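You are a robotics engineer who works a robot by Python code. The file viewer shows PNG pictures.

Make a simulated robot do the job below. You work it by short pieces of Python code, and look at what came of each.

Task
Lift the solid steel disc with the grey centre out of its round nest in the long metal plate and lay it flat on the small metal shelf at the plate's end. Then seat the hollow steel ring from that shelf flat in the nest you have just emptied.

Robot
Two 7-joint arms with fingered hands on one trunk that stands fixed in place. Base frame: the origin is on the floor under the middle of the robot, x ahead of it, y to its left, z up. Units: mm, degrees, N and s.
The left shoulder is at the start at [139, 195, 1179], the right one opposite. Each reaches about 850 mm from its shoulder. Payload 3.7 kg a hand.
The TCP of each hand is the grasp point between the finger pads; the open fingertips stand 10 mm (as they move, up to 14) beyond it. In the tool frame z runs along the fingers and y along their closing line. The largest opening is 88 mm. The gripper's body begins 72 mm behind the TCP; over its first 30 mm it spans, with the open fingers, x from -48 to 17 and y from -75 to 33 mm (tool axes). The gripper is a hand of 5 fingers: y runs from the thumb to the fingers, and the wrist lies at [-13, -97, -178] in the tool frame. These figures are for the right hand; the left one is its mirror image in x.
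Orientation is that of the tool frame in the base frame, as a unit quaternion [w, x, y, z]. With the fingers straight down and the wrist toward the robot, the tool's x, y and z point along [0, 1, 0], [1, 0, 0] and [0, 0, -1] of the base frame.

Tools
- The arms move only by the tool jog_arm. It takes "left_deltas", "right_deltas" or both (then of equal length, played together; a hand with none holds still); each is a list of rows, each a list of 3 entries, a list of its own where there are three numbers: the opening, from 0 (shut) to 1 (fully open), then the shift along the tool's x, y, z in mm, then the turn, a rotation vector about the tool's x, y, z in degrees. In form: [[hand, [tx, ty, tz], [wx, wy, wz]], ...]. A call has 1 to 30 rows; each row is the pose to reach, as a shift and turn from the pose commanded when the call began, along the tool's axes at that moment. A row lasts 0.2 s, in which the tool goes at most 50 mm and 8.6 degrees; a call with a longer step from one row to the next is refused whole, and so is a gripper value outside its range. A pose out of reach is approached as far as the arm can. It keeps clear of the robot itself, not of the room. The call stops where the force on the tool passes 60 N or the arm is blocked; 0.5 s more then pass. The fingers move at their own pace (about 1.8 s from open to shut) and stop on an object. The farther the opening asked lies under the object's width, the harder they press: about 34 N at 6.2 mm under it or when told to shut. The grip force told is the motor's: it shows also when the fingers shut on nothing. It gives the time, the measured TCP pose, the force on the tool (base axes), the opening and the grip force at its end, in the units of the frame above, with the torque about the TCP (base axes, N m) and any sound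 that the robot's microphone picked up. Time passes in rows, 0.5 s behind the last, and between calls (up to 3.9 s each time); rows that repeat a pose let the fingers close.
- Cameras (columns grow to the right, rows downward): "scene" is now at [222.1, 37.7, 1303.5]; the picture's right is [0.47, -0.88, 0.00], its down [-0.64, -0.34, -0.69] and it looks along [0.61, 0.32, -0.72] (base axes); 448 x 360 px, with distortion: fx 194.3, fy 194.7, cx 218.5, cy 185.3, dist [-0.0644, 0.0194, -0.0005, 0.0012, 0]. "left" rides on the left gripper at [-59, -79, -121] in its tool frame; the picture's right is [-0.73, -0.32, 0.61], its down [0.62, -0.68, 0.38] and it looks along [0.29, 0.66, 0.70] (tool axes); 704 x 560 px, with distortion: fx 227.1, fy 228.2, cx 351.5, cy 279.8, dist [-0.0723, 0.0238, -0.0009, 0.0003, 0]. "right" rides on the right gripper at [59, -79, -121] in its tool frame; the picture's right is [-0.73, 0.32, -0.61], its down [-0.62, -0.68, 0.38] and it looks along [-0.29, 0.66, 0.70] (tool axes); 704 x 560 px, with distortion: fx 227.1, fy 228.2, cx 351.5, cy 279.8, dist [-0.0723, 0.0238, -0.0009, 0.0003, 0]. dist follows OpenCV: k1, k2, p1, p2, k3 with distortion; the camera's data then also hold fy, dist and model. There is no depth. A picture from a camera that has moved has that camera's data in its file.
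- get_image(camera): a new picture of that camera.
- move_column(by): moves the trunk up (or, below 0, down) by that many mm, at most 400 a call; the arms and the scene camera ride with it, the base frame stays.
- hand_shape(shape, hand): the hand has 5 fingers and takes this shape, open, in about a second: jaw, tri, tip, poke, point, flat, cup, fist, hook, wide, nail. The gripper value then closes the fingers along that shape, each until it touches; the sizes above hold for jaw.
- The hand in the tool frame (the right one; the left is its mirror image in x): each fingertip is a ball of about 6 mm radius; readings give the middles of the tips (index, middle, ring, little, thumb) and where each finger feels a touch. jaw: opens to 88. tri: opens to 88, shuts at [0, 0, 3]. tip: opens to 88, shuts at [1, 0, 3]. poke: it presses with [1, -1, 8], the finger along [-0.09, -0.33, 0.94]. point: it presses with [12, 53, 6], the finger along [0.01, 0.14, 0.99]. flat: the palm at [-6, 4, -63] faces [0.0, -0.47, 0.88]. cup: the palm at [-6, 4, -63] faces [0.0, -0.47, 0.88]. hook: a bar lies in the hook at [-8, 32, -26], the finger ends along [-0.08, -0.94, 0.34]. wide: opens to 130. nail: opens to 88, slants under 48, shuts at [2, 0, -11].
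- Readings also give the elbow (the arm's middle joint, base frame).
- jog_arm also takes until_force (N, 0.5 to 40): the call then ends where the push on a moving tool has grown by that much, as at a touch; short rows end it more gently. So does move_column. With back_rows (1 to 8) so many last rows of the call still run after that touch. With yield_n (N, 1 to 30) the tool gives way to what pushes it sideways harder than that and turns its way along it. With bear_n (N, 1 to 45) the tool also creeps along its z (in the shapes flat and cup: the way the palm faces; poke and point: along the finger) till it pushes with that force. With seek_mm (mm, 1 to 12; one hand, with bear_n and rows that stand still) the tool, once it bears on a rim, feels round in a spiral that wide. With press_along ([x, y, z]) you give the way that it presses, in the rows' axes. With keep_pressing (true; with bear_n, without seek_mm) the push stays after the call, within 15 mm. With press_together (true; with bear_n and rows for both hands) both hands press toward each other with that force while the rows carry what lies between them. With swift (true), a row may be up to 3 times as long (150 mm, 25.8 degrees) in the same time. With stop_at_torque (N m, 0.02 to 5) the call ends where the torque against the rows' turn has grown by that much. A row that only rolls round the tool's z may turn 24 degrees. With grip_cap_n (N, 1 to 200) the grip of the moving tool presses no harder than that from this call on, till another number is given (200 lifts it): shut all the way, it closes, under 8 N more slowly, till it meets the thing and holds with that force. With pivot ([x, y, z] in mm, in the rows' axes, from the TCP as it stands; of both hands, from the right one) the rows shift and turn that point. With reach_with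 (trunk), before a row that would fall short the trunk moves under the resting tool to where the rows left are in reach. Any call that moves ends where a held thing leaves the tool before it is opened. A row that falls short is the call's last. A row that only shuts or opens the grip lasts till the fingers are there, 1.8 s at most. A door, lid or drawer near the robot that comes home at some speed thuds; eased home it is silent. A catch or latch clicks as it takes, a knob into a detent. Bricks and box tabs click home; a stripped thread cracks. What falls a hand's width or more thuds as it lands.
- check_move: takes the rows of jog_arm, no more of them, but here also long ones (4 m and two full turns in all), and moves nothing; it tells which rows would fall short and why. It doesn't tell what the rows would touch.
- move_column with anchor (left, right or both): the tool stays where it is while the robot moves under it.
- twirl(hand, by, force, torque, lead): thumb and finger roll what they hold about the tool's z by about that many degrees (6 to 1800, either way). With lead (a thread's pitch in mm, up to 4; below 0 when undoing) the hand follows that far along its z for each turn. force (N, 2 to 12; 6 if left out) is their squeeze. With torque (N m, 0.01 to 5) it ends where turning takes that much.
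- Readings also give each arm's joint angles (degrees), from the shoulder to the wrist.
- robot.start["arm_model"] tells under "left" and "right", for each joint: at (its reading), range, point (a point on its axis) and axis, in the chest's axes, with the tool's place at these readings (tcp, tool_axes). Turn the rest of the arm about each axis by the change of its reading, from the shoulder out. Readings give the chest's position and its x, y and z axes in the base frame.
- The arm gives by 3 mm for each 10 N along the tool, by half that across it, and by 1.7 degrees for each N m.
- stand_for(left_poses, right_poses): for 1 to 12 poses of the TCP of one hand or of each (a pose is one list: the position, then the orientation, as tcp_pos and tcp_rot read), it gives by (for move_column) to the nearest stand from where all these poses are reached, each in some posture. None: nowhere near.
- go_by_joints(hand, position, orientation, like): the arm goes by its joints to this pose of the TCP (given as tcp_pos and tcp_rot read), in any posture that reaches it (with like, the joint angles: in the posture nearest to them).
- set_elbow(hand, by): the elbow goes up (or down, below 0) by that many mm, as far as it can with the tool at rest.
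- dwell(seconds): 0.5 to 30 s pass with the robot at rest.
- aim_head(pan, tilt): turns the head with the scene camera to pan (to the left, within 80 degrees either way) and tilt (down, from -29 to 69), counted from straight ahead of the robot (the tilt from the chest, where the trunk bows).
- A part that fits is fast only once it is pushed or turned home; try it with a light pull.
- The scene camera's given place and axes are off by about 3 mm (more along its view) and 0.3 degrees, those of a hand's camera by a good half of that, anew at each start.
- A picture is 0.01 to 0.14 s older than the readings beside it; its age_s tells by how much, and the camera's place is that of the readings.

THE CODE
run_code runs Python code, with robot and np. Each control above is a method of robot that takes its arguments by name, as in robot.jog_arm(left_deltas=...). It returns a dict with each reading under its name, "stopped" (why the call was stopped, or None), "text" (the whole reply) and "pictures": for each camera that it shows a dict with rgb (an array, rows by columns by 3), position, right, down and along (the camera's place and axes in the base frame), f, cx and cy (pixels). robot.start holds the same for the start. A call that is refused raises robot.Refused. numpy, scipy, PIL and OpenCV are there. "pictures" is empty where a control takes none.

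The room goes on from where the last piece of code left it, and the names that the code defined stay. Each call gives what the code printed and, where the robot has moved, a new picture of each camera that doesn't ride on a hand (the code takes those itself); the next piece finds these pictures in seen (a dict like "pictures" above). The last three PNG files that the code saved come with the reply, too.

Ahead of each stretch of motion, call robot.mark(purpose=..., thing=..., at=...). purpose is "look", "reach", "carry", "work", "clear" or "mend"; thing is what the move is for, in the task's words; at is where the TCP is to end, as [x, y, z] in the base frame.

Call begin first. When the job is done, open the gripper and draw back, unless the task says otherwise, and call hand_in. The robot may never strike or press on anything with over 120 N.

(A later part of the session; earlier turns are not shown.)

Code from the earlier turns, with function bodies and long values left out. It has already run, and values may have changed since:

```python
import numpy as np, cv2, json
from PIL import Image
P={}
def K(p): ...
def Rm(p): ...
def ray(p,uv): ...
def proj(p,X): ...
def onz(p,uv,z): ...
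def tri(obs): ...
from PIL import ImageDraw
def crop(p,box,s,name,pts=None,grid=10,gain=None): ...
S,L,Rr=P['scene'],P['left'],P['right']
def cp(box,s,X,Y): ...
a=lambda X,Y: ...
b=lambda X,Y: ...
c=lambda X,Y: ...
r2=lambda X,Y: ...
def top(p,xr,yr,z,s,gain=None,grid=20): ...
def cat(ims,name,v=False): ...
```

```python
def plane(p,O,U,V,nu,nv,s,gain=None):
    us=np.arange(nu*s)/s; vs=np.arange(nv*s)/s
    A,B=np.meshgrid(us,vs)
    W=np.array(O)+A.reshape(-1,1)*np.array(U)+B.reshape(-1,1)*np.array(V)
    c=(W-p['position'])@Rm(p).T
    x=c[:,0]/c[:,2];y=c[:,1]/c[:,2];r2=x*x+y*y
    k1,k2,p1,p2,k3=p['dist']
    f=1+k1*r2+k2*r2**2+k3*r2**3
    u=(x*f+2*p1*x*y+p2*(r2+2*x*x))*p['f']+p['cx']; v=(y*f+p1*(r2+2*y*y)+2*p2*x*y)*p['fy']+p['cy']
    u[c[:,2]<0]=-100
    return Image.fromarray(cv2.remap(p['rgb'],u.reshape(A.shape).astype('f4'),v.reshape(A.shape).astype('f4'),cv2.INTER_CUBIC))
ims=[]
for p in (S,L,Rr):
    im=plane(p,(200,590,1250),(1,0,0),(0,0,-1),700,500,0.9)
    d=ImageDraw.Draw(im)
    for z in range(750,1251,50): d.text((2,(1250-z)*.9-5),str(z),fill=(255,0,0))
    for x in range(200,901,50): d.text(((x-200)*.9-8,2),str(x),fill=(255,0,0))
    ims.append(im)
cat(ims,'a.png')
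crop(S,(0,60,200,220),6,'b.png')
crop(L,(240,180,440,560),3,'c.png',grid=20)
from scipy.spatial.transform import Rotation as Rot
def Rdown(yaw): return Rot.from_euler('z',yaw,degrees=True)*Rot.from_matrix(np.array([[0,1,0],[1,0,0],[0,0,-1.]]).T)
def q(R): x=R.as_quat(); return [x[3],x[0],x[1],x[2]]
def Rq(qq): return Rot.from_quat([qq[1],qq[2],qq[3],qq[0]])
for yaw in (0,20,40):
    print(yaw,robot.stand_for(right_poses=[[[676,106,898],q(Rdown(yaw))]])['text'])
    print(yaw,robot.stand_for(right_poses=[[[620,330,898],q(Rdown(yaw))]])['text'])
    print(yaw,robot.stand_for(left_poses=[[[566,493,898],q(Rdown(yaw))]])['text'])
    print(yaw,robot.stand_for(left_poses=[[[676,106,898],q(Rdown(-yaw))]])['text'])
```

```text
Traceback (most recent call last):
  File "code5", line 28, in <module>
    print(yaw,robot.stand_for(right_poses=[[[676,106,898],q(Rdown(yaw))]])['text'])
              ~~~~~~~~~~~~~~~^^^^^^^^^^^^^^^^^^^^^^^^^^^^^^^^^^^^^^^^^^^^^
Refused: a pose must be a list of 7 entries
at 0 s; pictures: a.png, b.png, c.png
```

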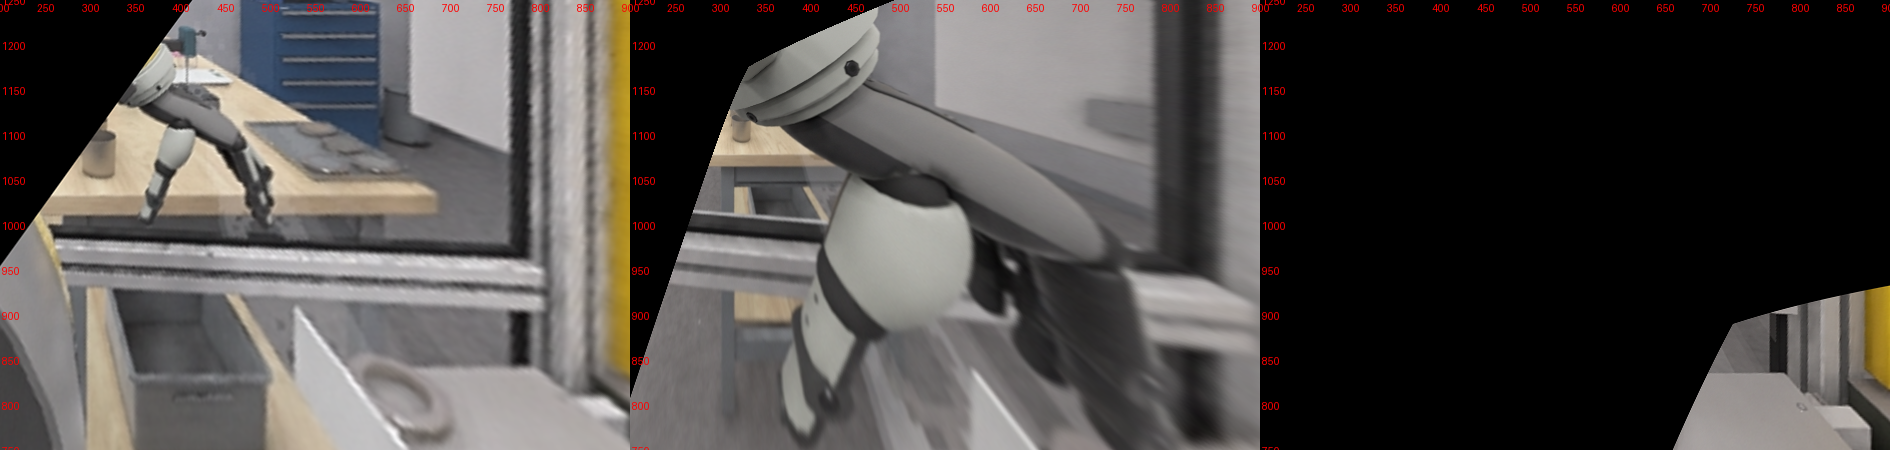

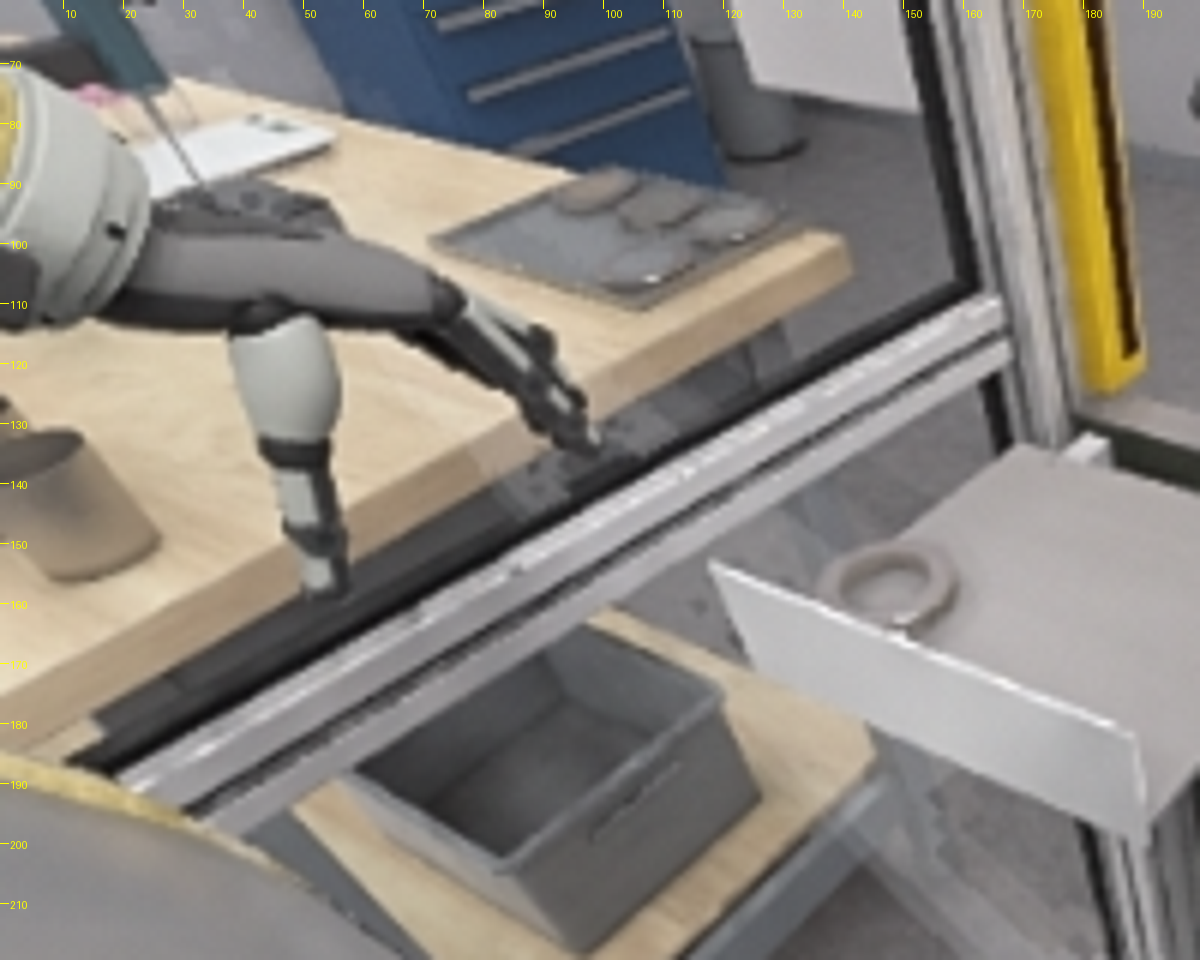

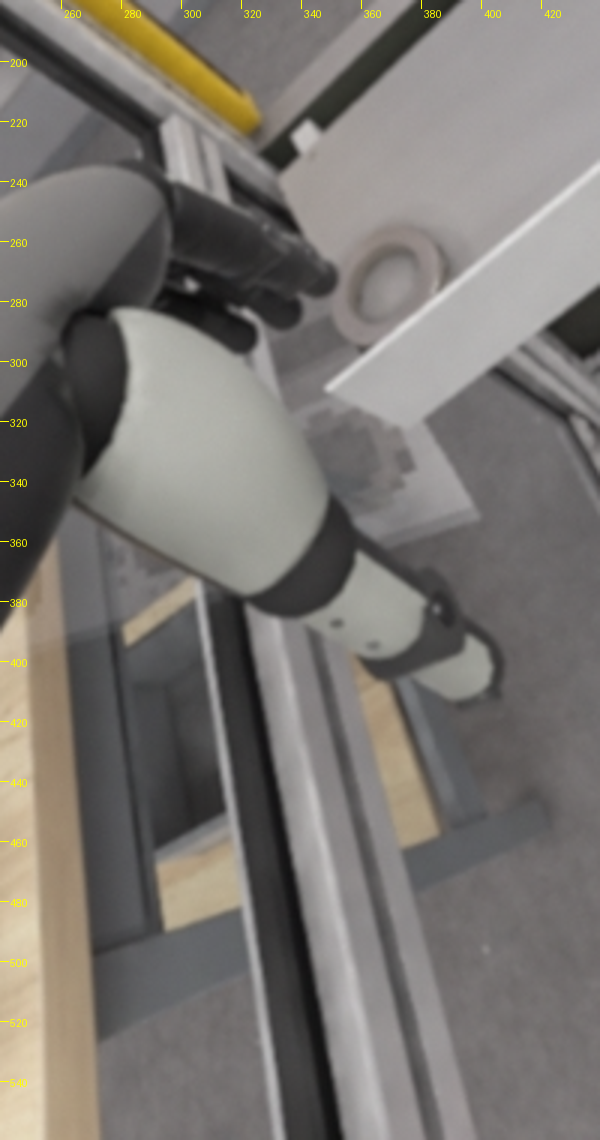

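```python
def line3(p1,uv1,p2,uv2):
    d1=ray(p1,uv1);n1=np.cross(d1[0],d1[1]);d2=ray(p2,uv2);n2=np.cross(d2[0],d2[1])
    out=[]
    for x in (250,400,550,700,780):
        A=np.array([n1,n2,[1,0,0]]);out.append(np.linalg.solve(A,[n1@p1['position'],n2@p2['position'],x]))
    return np.round(out)
s6=lambda X,Y:cp((0,60),6,X,Y); l3=lambda X,Y:cp((240,180),3,X,Y)
print(line3(S,[s6(1012,358),s6(240,835)],L,[l3(355,660),l3(475,1135)]))
print(line3(S,[s6(985,298),s6(118,778)],L,[l3(245,605),l3(345,1135)]))
print(tri([(S,s6(990,297)),(L,l3(165,118))]))
print(tri([(S,s6(1145,372)),(L,l3(262,125)),(Rr,r2(354,150))]))
for yaw in (0,20,40):
    for nm,h,pos,yy in (('disc','right',[676,106,898],yaw),('shelf','right',[620,330,898],yaw),('ring','left',[566,493,898],yaw),('nest','left',[676,106,898],-yaw)):
        r=robot.stand_for(**{h+'_poses':[pos+q(Rdown(yy))]})
        print(nm,h,yy,r['text'])
```

```text
[[250. 589. 936.]
 [400. 571. 940.]
 [550. 553. 944.]
 [700. 535. 948.]
 [780. 525. 950.]]
[[250. 606. 975.]
 [400. 596. 973.]
 [550. 586. 971.]
 [700. 576. 969.]
 [780. 571. 968.]]
(array([756.26727312, 554.09108843, 979.64106299]), [array([-0. , -0.5]), array([0.7, 0.4])])
(array([899.29140798, 547.44976322, 850.02836331]), [array([-0. ,  1.9]), array([-4.2, -3.2]), array([-1.2,  3.5])])
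disc right 0 by: -100.0
shelf right 0 by: None
ring left 0 by: 0.0
nest left 0 by: 100.0
disc right 20 by: -100.0
shelf right 20 by: None
ring left 20 by: 0.0
nest left -20 by: 0.0
disc right 40 by: -100.0
shelf right 40 by: -100.0
ring left 40 by: 0.0
nest left -40 by: 0.0
at 0 s; pictures: scene
```

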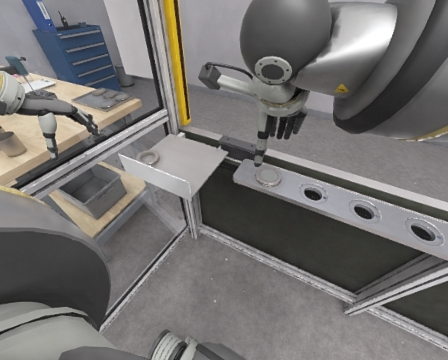

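```python
from scipy.spatial.transform import Slerp
from scipy.interpolate import CubicSpline, PchipInterpolator
st=robot.start
cmd={h:(np.array(st[h+'_tcp_pos']),Rdown(0)) for h in ('left','right')}
def path(h,pts,R1,n,ease=True):
    p0,R0=cmd[h]
    W=np.array([p0]+[np.array(p,float) for p in pts])
    d=np.r_[0,np.cumsum(np.linalg.norm(np.diff(W,axis=0),axis=1)+1e-6)]
    f=PchipInterpolator(d/d[-1],W) if len(W)>2 else (lambda s:W[0]+np.outer(s,W[1]-W[0]))
    t=np.arange(1,n+1)/n
    s=(0.35*t+0.65*(t*t*(3-2*t))) if ease else t
    Rs=Slerp([0,1],Rot.concatenate([R0,R1]))(np.clip(s,0,1))
    return [(p,R) for p,R in zip(f(s),Rs)]
def rows(h,poses,g):
    p0,R0=cmd[h]
    g=np.broadcast_to(g,len(poses))
    return [[float(gi),[float(x) for x in R0.inv().apply(p-p0)],[float(x) for x in (R0.inv()*R).as_rotvec(degrees=True)]] for (p,R),gi in zip(poses,g)]
def show(r,h='left'):
    print('stopped',r['stopped'],'clock',r['clock'])
    for k,v in r.items():
        if k.startswith(h+'_') or k not in st and k not in('pictures','text'): print(' ',k,v)
pl=path('left',[(520,300,1045),(640,150,1000),(676,106,960)],Rdown(-20),16)
pr=path('right',[(540,-170,1060)],Rdown(15),9); pr+= [pr[-1]]*7
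for (a_,_),(b_,_) in zip(pl,pr): print(a_.round(),b_.round())
print(robot.check_move(left_deltas=rows('left',pl,1),right_deltas=rows('right',pr,1))['text'])
```

```text
[ 387.  452. 1075.] [ 524.   78. 1095.]
[ 401.  437. 1073.] [ 526.   52. 1092.]
[ 419.  418. 1070.] [ 528.   19. 1087.]
[ 439.  395. 1066.] [ 530.  -18. 1082.]
[ 461.  369. 1060.] [ 533.  -57. 1076.]
[ 485.  341. 1054.] [ 535.  -95. 1071.]
[ 510.  312. 1048.] [ 537. -128. 1066.]
[ 535.  281. 1041.] [ 539. -154. 1062.]
[ 560.  250. 1034.] [ 540. -170. 1060.]
[ 585.  220. 1026.] [ 540. -170. 1060.]
[ 607.  191. 1017.] [ 540. -170. 1060.]
[ 628.  166. 1007.] [ 540. -170. 1060.]
[645. 144. 997.] [ 540. -170. 1060.]
[658. 127. 983.] [ 540. -170. 1060.]
[669. 115. 969.] [ 540. -170. 1060.]
[676. 106. 960.] [ 540. -170. 1060.]
every row is in reach
left fingertips at the last pose, as now bent (base frame): [[722.0, 84.0, 958.0], [728.0, 97.0, 957.0], [733.0, 110.0, 960.0], [735.0, 123.0, 976.0], [631.0, 122.0, 959.0]]
right fingertips at the last pose, as now bent (base frame): [[586.0, -152.0, 1059.0], [591.0, -165.0, 1058.0], [594.0, -179.0, 1061.0], [596.0, -192.0, 1077.0], [492.0, -183.0, 1060.0]]
at 0 s; pictures: scene
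```

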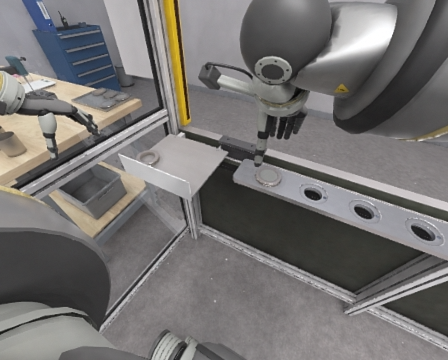

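```python
robot.mark(purpose='reach',thing='solid steel disc',at=[676,106,898])
r=robot.hand_shape(shape='tri',hand='left'); print(r['left_fingertips'],r['left_opening'])
r=robot.jog_arm(left_deltas=rows('left',pl,1),right_deltas=rows('right',pr,1))
cmd['left']=pl[-1];cmd['right']=pr[-1]
print(r['text'])
def snap(c):
    return robot.get_image(camera=c)['pictures'][c]
L1=snap('left');R1=snap('right')
Image.fromarray(L1['rgb']).resize((1408,1120),Image.BICUBIC).save('a.png')
Image.fromarray(R1['rgb']).resize((1408,1120),Image.BICUBIC).save('b.png')
```

```text
[[-7.0, 49.0, 1.6], [6.7, 50.0, 3.0], [21.4, -5.5, -41.9], [31.5, -7.6, -47.5], [0.4, -50.1, 1.3]] 86.2
clock: 4.6
left_tcp_pos: [679.1, 104.9, 959.2]
left_tcp_rot: [-0.001, 0.819, 0.573, -0.001]
left_ft_force: [0.6, -0.1, 0.5]
left_torque: [0.01, -0.01, 0.01]
left_opening: 86.2
left_grasp_force: 0.0
left_shape: tri
left_fingertips: [[-7.0, 49.0, 1.6], [6.7, 50.0, 3.0], [20.8, -5.5, -47.1], [31.3, -7.1, -52.3], [0.4, -50.1, 1.3]]
left_joint angles: [-51.3, 145.4, 52.7, 100.1, 69.2, -37.8, 59.7]
left_elbow: [412.9, 365.8, 1267.8]
right_tcp_pos: [539.2, -169.1, 1061.2]
right_tcp_rot: [0.0, 0.609, 0.793, 0.0]
right_ft_force: [-0.4, -0.2, 0.4]
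right_torque: [0.02, -0.02, 0.0]
right_opening: 87.8
right_grasp_force: 0.0
right_shape: jaw
right_fingertips: [[4.7, 49.1, 2.3], [-9.1, 49.6, 2.4], [-22.7, 50.2, 0.2], [-35.8, 48.0, -15.7], [0.2, -50.7, 1.5]]
right_joint angles: [111.0, 63.5, -82.1, 131.8, -111.4, 75.5, -124.1]
right_elbow: [313.2, -479.3, 1196.6]
left joints allow a turn about the tool's z of: [20.0, -30.0]
right joints allow a turn about the tool's z of: [320.0, -30.0]
trunk travel left (down, up): [-200.0, 215.0]
chest position: [119.1, 0.1, 1185.9]
chest axes: [[0.9548, 0.0, -0.2974], [0.0, 1.0, 0.0001], [0.2974, -0.0001, 0.9548]]
head pan, tilt: [27.9, 46.2]
at 5 s; pictures: scene, a.png, b.png
```

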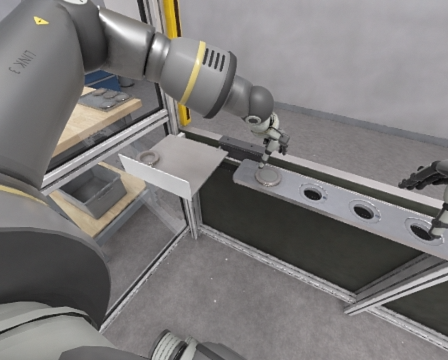

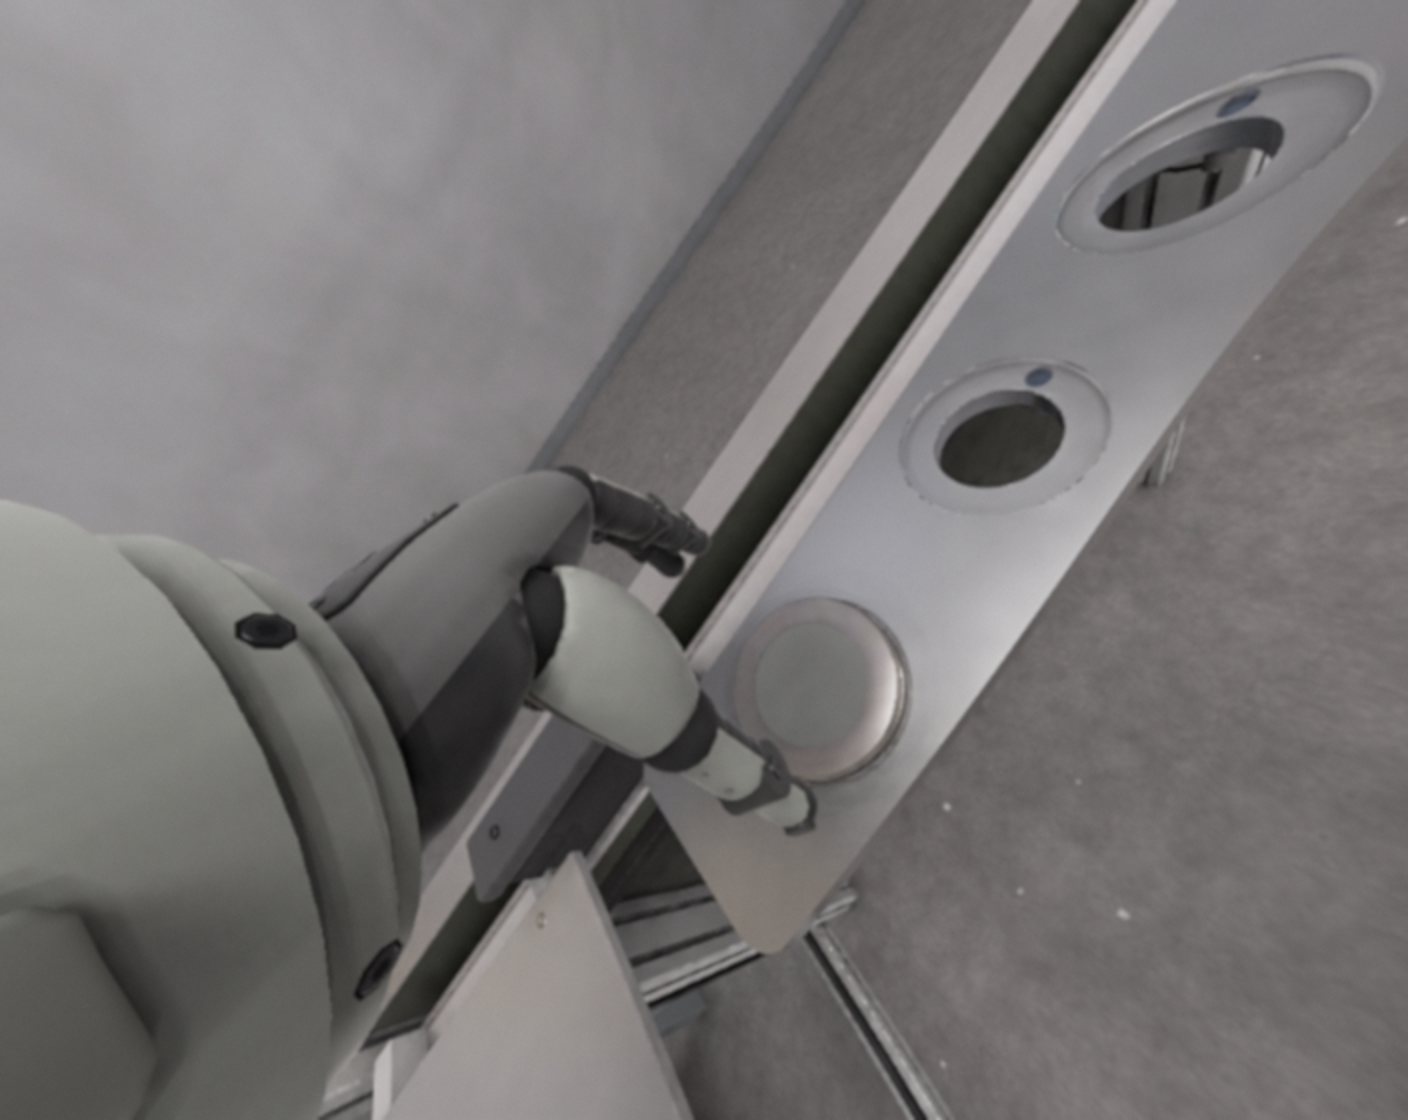

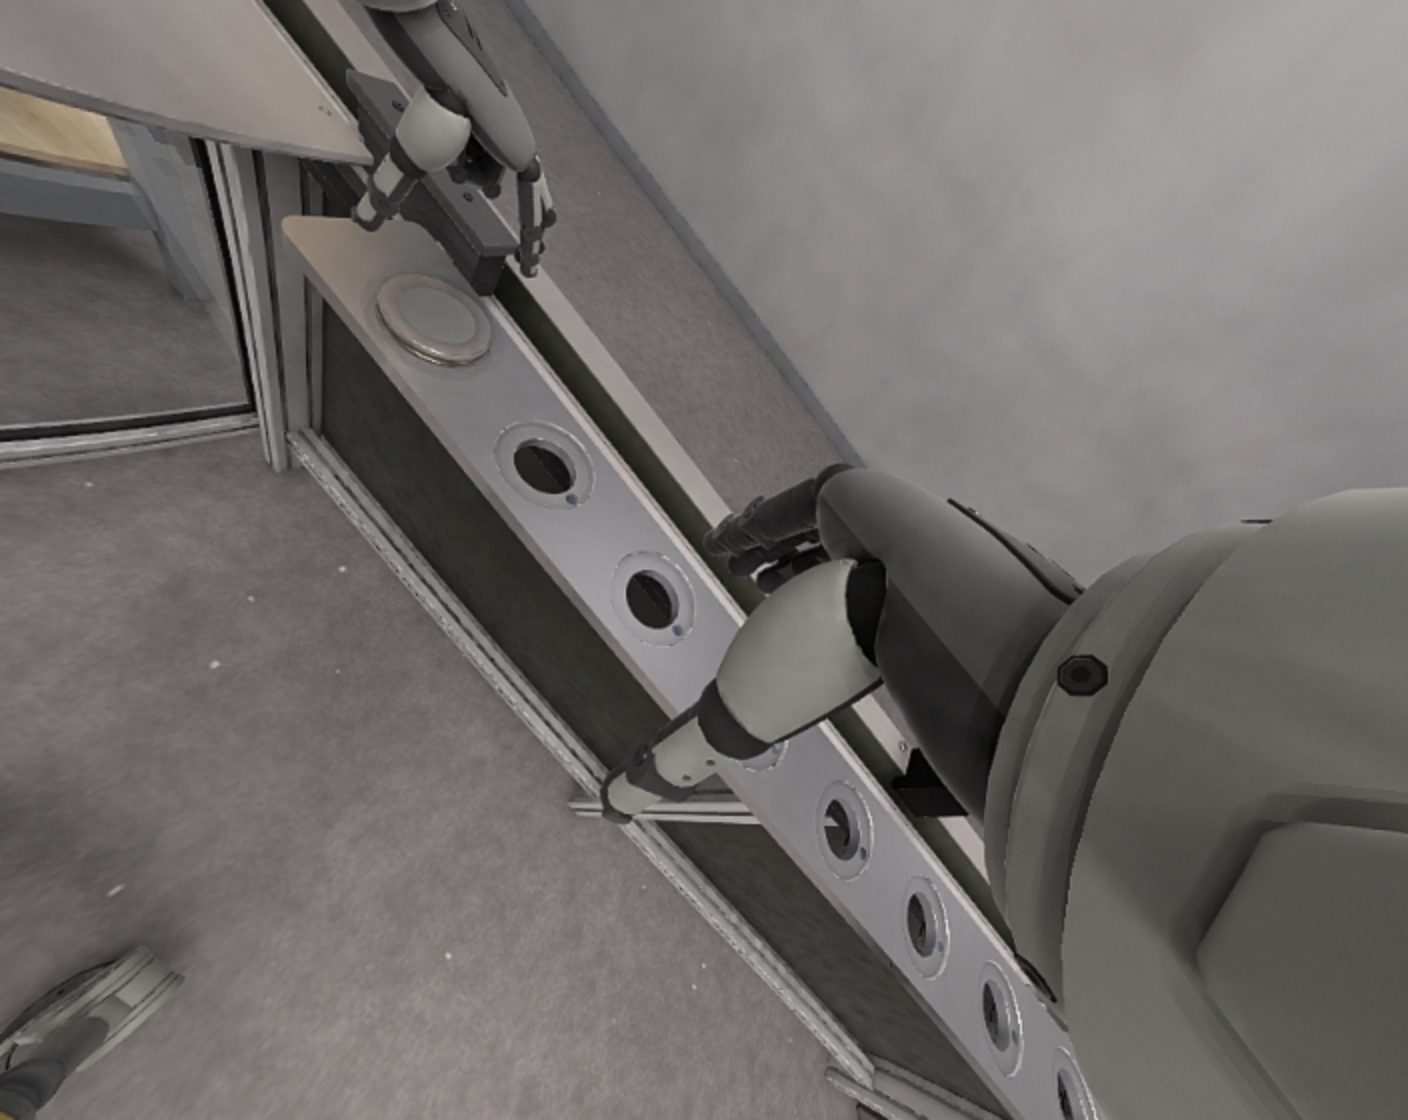

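```python
r=robot.get_image(camera='left'); print(r['text']); L1=r['pictures']['left']
S1=seen['scene']
cat([top(p,(615,735),(46,166),902,5,grid=10) for p in (L1,R1,Rr)],'a.png')
cat([top(p,(615,735),(-90,30),888,5,grid=10) for p in (L1,R1,S1)],'b.png')
crop(R1,(160,70,310,260),7,'c.png')
```

```text
taken
at 5 s; pictures: a.png, b.png, c.png
```

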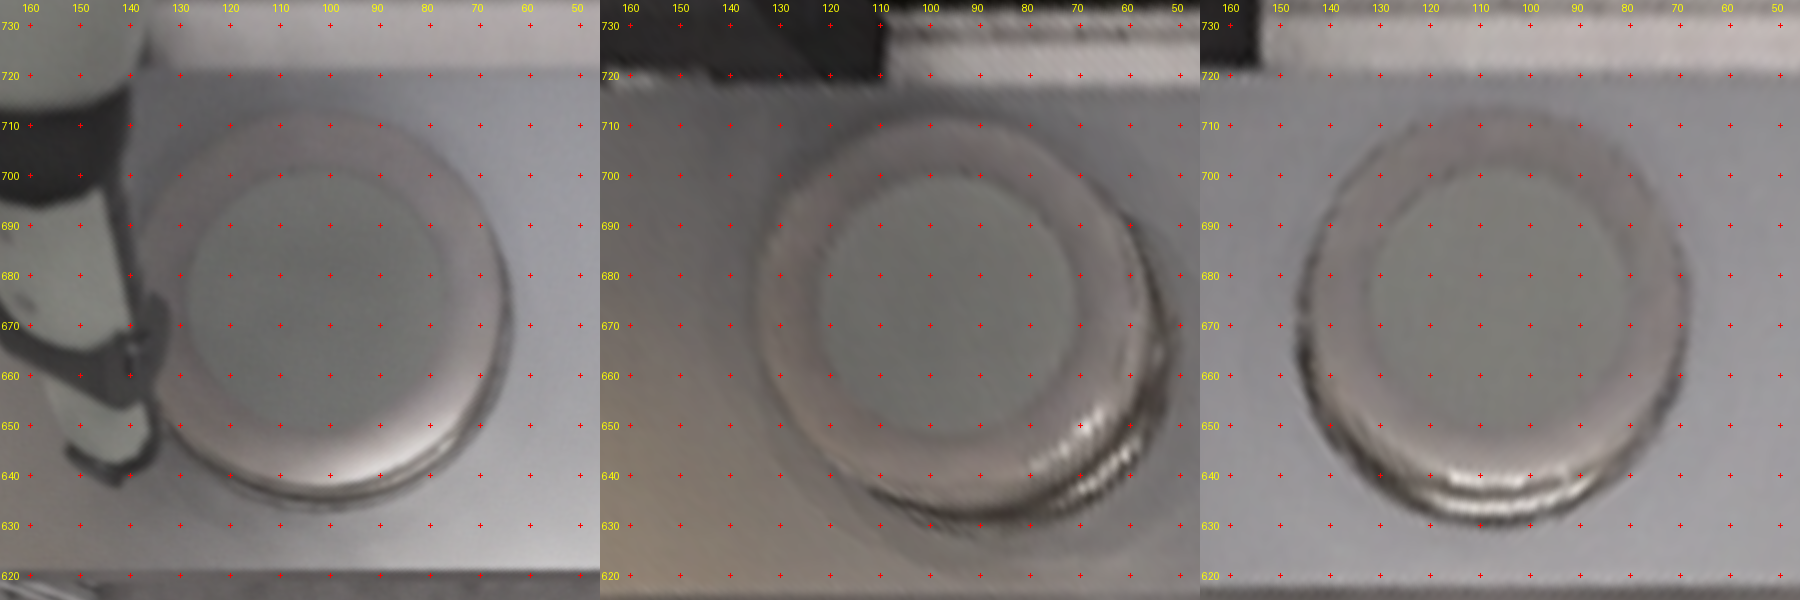

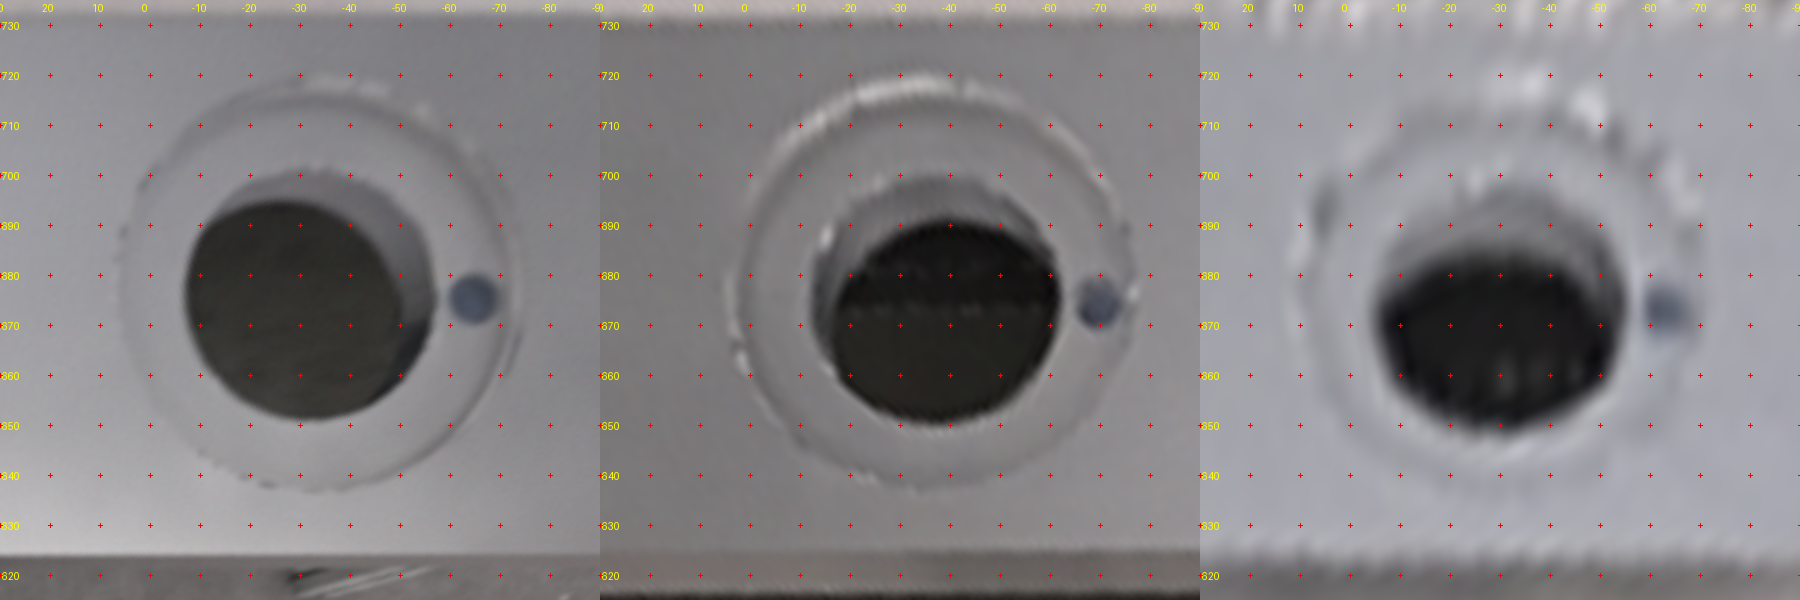

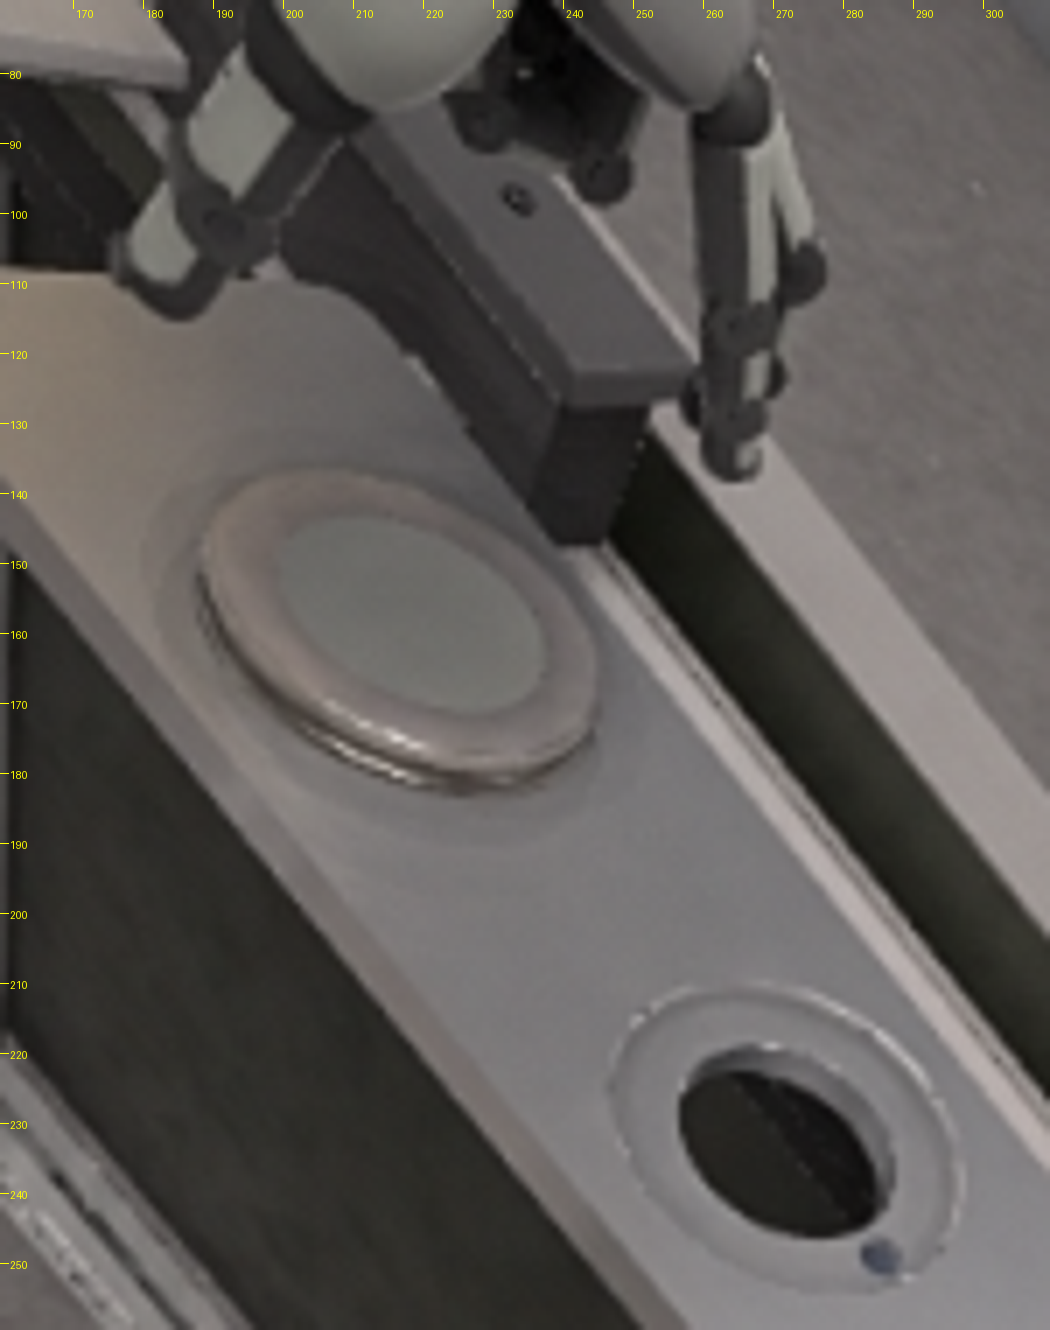

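```python
crop(L1,(350,280,470,430),8,'a.png',gain=(60,220))
crop(Rr,(268,248,332,310),16,'b.png',gain=(40,220))
crop(R1,(180,128,254,192),16,'c.png',gain=(30,200))
print(L1['position'],R1['position'],S1['position'],S1['along'])
```

```text
[ 585.1   76.6 1081.5] [ 449.9 -133.2 1181.2] [ 221.2   37.5 1304.4] [ 0.6115  0.3243 -0.7217]
at 5 s; pictures: a.png, b.png, c.png
```

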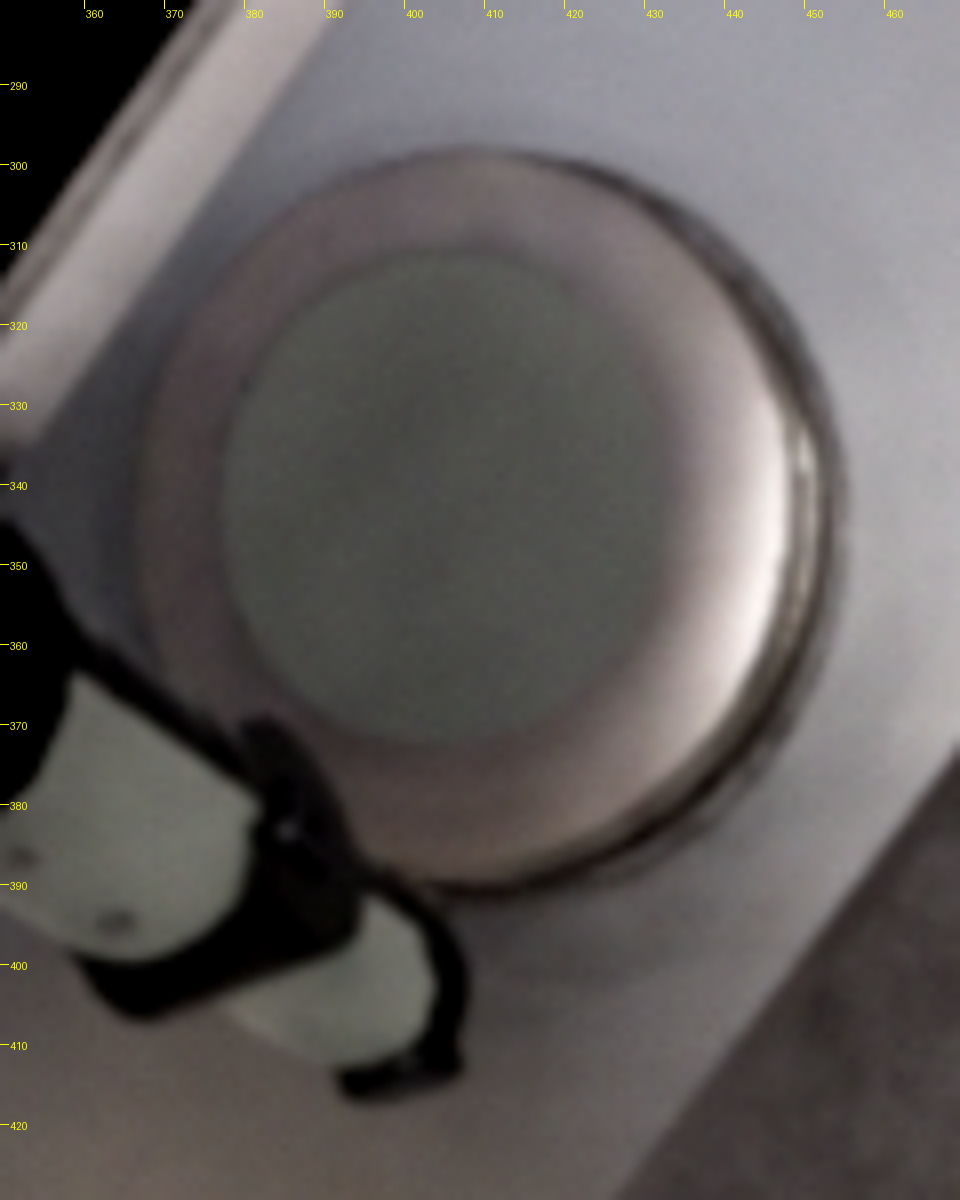

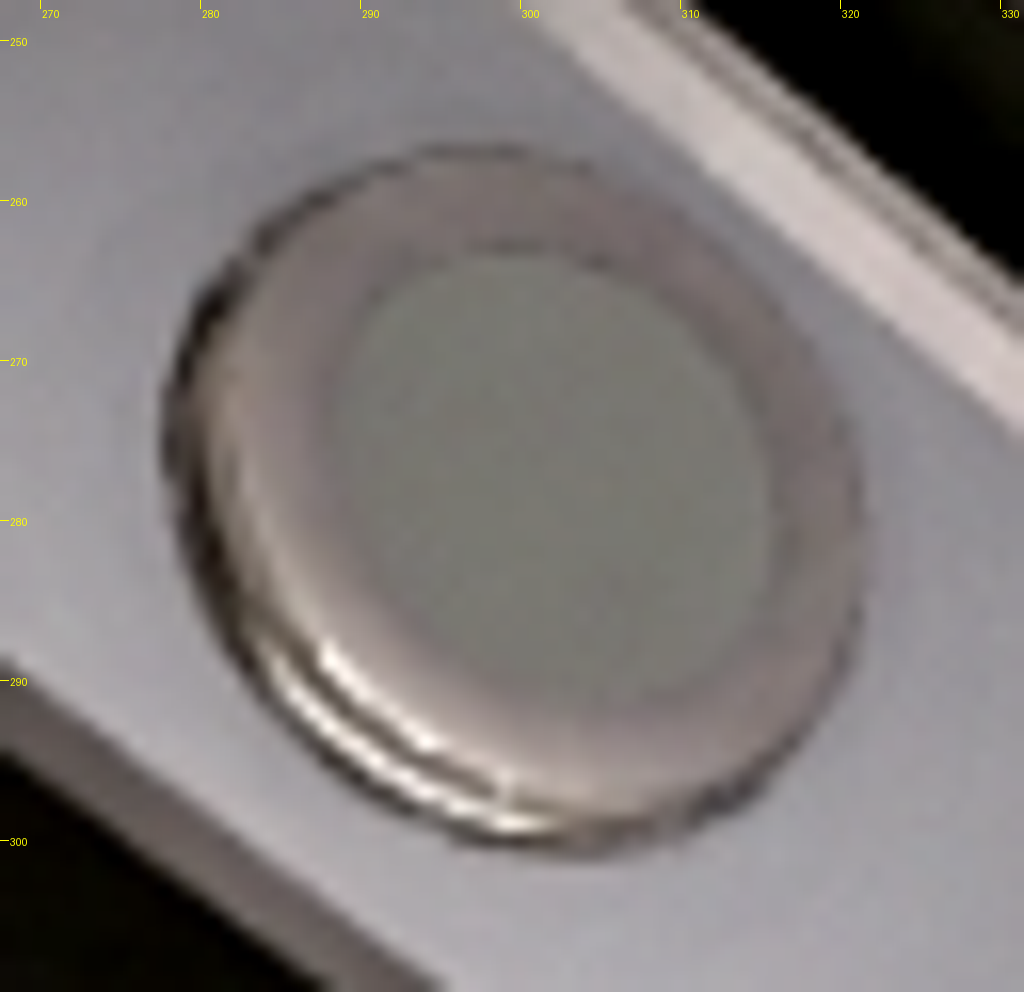

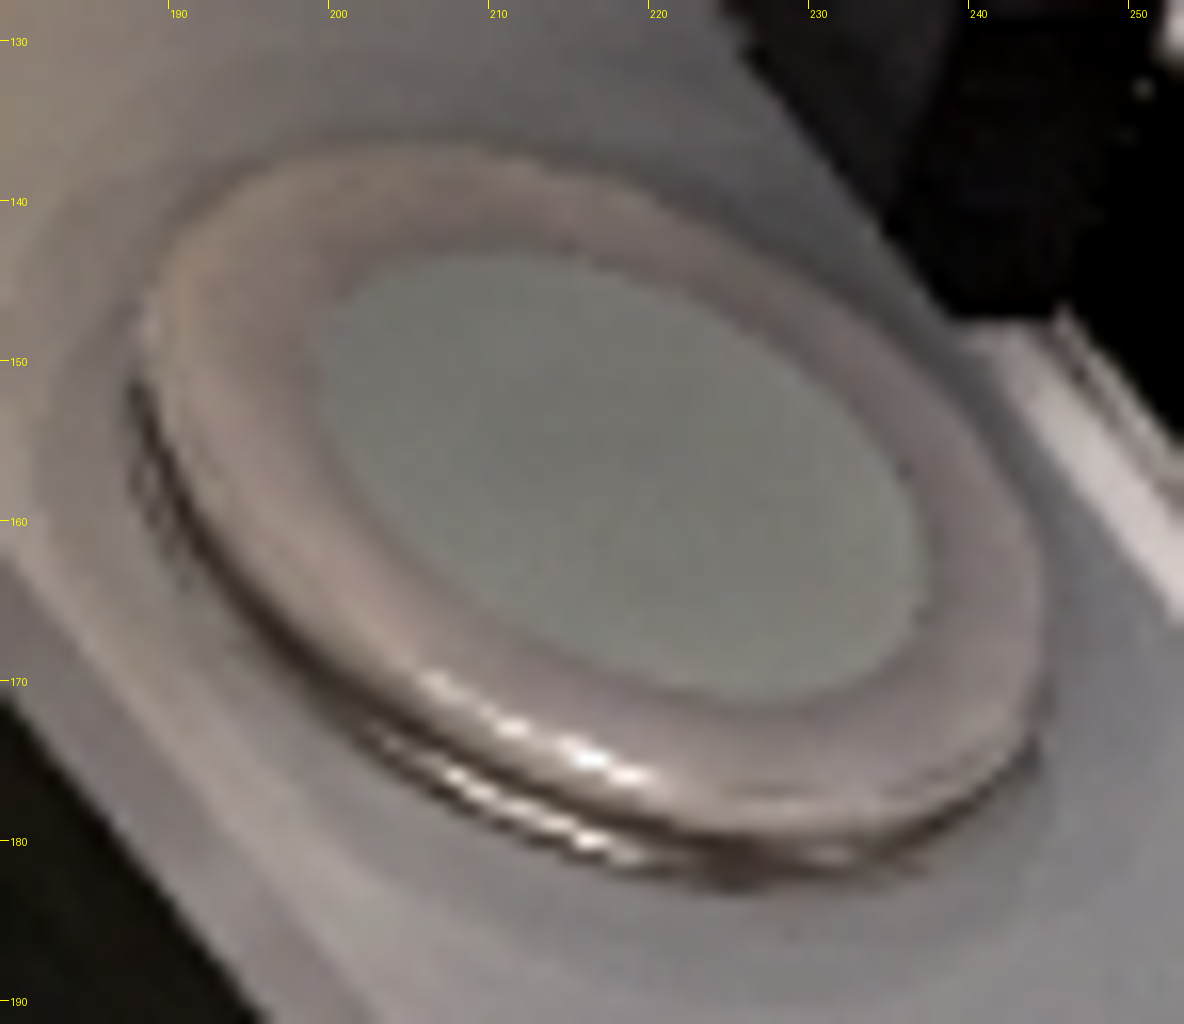

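```python
from scipy.optimize import least_squares
from scipy.ndimage import gaussian_filter
def blob(p,uv,sign=-1,rad=3,sig=1.0):
    g=p['rgb'].astype(float).mean(2); u,v=uv
    x0,y0=int(round(u))-10,int(round(v))-10
    a=cv2.resize(g[y0:y0+21,x0:x0+21],None,fx=8,fy=8,interpolation=cv2.INTER_CUBIC)
    a=sign*(gaussian_filter(a,sig*8)-gaussian_filter(a,sig*8*2))
    Y,X=np.mgrid[:a.shape[0],:a.shape[1]]; U=x0+(X+.5)/8-.5;V=y0+(Y+.5)/8-.5
    a[(U-u)**2+(V-v)**2>rad**2]=-1e9
    i=np.unravel_index(a.argmax(),a.shape);return np.array([U[i],V[i]])
cams={'L0':(L,'l'),'L1':(L1,'l'),'R0':(Rr,'r'),'R1':(R1,'r'),'S0':(S,'s'),'S1':(S1,'s')}
pj=lambda n,X:proj(cams[n][0],X)[0]
F={}
F['grey']={'L1':pj('L1',[675.5,103,902]),'R1':pj('R1',[674.5,96,902]),'R0':pj('R0',[675.5,106.5,902]),'L0':pj('L0',[673,106.5,900]),'S0':pj('S0',[673,106,900])}
F['dot2']={n:blob(cams[n][0],pj(n,X),-1,2.5,s) for n,X,s in (('L1',[675.3,-64.8,888],3),('R1',[674.3,-69.7,888],1.5),('S1',[673,-63,888],1),('S0',[673,-63,888],1))}
F['dot3']={n:blob(cams[n][0],uv,-1,2.5,s) for n,uv,s in (('L1',r2(1239,103),3),('R1',r2(678,631),1.5),('R0',pj('R0',[675,-198,888]),1),('S0',pj('S0',[673,-198,888]),1))}
F['screw1']={n:blob(cams[n][0],uv,-1,2,s) for n,uv,s in (('R0',r2(502,344),1.5),('L0',b(287,457),1.2),('S0',c(710,175),1),('R1',r2(398,104),1.8))}
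F['screw2']={n:blob(cams[n][0],uv,-1,2,s) for n,uv,s in (('R0',r2(583,416),1.5),('L0',b(426,321),1.2),('S0',c(852,215),1),('R1',(233.4,97.9),1.8),('L1',r2(495,832),2.2))}
F['sscrew']={'R0':r2(439,368),'L0':b(314,563),'L1':r2(541,919),'R1':r2(325,110)}
F['scorner']={'R0':r2(485,398),'L0':b(363,499),'S0':c(711,256),'L1':r2(578,851)}
# floor specks
sp0={'f1':r2(393,655),'f2':r2(319,779),'f3':r2(325,710),'f4':r2(163,926),'f5':r2(592,946),'f6':r2(131,646)}
for k,uv in sp0.items():
    uv=blob(Rr,uv,1,3,1); X=onz(Rr,uv,0)[0]; F[k]={'R0':uv}
    for n in cams:
        if n=='R0':continue
        p=cams[n][0];u=pj(n,X)
        if 12<u[0]<p['rgb'].shape[1]-12 and 12<u[1]<p['rgb'].shape[0]-12:
            w=blob(p,u,1,4,1);g=p['rgb'].astype(float).mean(2);i,j=int(round(w[1])),int(round(w[0]))
            con=g[i,j]-np.median(g[i-5:i+6,j-5:j+6])
            if con>14 and np.linalg.norm(w-u)<3.6:F[k][n]=w
    print(k,X.round(),{n:(F[k][n]-pj(n,X)).round(1) for n in F[k]})
F={k:v for k,v in F.items() if len(v)>1}
def adj(p,e):
    R=Rm(p); q_=dict(p); q_['position']=p['position']+e[:3]@R
    R2=Rot.from_rotvec(e[3:6],degrees=True).as_matrix()@R
    q_['right'],q_['down'],q_['along']=R2; return q_
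names=list(F);X0=np.array([tri([(cams[n][0],uv) for n,uv in F[k].items()])[0] for k in names])
cn=list(cams)
def unpack(x):
    E={'l':x[0:6],'r':x[6:12],'s':x[12:18]};D=x[18:18+6*len(cn)].reshape(-1,6);X=x[18+6*len(cn):].reshape(-1,3)
    return E,D,X,{n:adj(cams[n][0],E[cams[n][1]]+D[i]) for i,n in enumerate(cn)}
def res(x):
    E,D,X,C=unpack(x);o=[]
    for k,Xk in zip(names,X):
        for n,uv in F[k].items(): o+=list((proj(C[n],Xk)[0]-uv)/0.3)
        if k[0]=='f':o.append(Xk[2]/2)
    o+=list(E['l']/([1.5]*3+[.17]*3))+list(E['r']/([1.5]*3+[.17]*3))+list(E['s']/([2.5,2.5,4]+[.3]*3))+list((D/([.6]*3+[.08]*3)).ravel())
    return np.array(o)
so=least_squares(res,np.r_[np.zeros(18+6*len(cn)),X0.ravel()],loss='soft_l1')
E,D,X,C=unpack(so.x)
print({k:v.round(2) for k,v in E.items()});print(dict(zip(cn,D.round(2))))
for k,Xk in zip(names,X):print(k,Xk.round(1),{n:(proj(C[n],Xk)[0]-uv).round(1).tolist() for n,uv in F[k].items()})
```

```text
f1 [730. 246.   0.] {'R0': array([-0.,  0.]), 'L0': array([ 0.8, -0.9]), 'L1': array([ 1. , -0.9]), 'R1': array([-0.2,  0.4]), 'S0': array([-0.4, -0.6]), 'S1': array([-0.4, -0.7])}
f2 [466. 191.   0.] {'R0': array([-0.,  0.]), 'L0': array([ 1.2, -0.7]), 'L1': array([ 1.5, -0.8]), 'R1': array([-0.3,  0.5]), 'S0': array([-0.5, -0.7]), 'S1': array([-0.5, -0.7])}
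f3 [570. 273.   0.] {'R0': array([-0.,  0.]), 'L0': array([ 0.9, -0.7]), 'L1': array([ 1.2, -0.7]), 'R1': array([-0.3,  0.3]), 'S0': array([-0.4, -0.4]), 'S1': array([-0.4, -0.5])}
f4 [229. 217.   0.] {'R0': array([-0.,  0.]), 'L0': array([ 1.5, -0.2])}
f5 [ 416. -515.    0.] {'R0': array([0., 0.]), 'R1': array([0.1, 0.6])}
f6 [516. 583.   0.] {'R0': array([-0.,  0.]), 'L1': array([ 1. , -0.6]), 'R1': array([-0.5,  0.3]), 'S0': array([-0.3, -0.7]), 'S1': array([-0.4, -0.8])}
{'l': array([-0.23, -0.4 ,  1.92,  0.22,  0.06, -0.06]), 'r': array([-0.17,  0.08, -1.32, -0.03, -0.03,  0.02]), 's': array([ 2.71, -0.14, -0.21,  0.19,  0.06,  0.11])}
{'L0': array([-0.13,  0.09,  0.28,  0.05,  0.01,  0.06]), 'L1': array([ 0.09, -0.16, -0.07, -0.01,  0.  , -0.1 ]), 'R0': array([0.  , 0.19, 0.01, 0.02, 0.02, 0.02]), 'R1': array([-0.03, -0.17, -0.17, -0.03, -0.02, -0.01]), 'S0': array([ 0.03, -0.06,  0.07,  0.  ,  0.01,  0.02]), 'S1': array([ 0.07,  0.05, -0.07,  0.01, -0.01, -0.01])}
grey [681.1 104.8 892.8] {'L1': [-0.1, -0.0], 'R1': [-0.5, 0.2], 'R0': [0.0, 0.4], 'L0': [-0.3, -0.1], 'S0': [0.1, -0.2]}
dot2 [678.6 -68.2 882. ] {'L1': [0.0, 0.1], 'R1': [0.0, -0.2], 'S1': [0.1, 0.0], 'S0': [0.2, 0.2]}
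dot3 [ 679.2 -207.2  881.6] {'L1': [0.1, 0.1], 'R1': [0.2, 0.1], 'R0': [-0.0, -0.1], 'S0': [-0.1, -0.5]}
screw1 [769.3 288.2 916.1] {'R0': [-0.0, -0.0], 'L0': [0.0, 0.0], 'S0': [0.1, 0.1], 'R1': [0.0, -0.0]}
screw2 [768.5 198.7 916.8] {'R0': [-0.3, -0.1], 'L0': [-0.2, -0.2], 'S0': [-0.3, 0.2], 'R1': [-0.1, -0.7], 'L1': [41.3, -60.2]}
sscrew [729.2 312.8 884.1] {'R0': [0.1, -0.1], 'L0': [0.0, 0.0], 'L1': [-0.1, 0.3], 'R1': [0.1, 0.2]}
scorner [739.9 272.3 880.6] {'R0': [0.2, 0.1], 'L0': [1.1, 1.2], 'S0': [-0.1, 0.0], 'L1': [-0.8, -0.0]}
f1 [7.289e+02 2.462e+02 1.000e-01] {'R0': [0.1, -0.0], 'L0': [0.1, 0.1], 'L1': [-0.1, 0.1], 'R1': [0.1, -0.1], 'S0': [0.1, 0.1], 'S1': [0.0, 0.1]}
f2 [4.648e+02 1.908e+02 1.000e-01] {'R0': [0.1, 0.0], 'L0': [-0.0, 0.0], 'L1': [0.0, -0.0], 'R1': [-0.0, -0.1], 'S0': [-0.0, 0.1], 'S1': [0.0, 0.0]}
f3 [569.1 273.2  -0. ] {'R0': [-0.0, 0.0], 'L0': [0.1, 0.0], 'L1': [-0.0, -0.0], 'R1': [0.0, 0.1], 'S0': [-0.1, -0.1], 'S1': [-0.1, -0.1]}
f4 [227.3 216.9  -0.3] {'R0': [-0.0, 0.0], 'L0': [-0.0, -0.1]}
f5 [ 4.149e+02 -5.163e+02 -2.000e-01] {'R0': [0.1, -0.0], 'R1': [-0.1, -0.0]}
f6 [5.144e+02 5.827e+02 2.000e-01] {'R0': [-0.0, -0.1], 'L1': [0.2, -0.1], 'R1': [-0.0, -0.0], 'S0': [-0.1, -0.1], 'S1': [-0.1, 0.0]}
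at 5 s; pictures: none, as the robot has not moved
```

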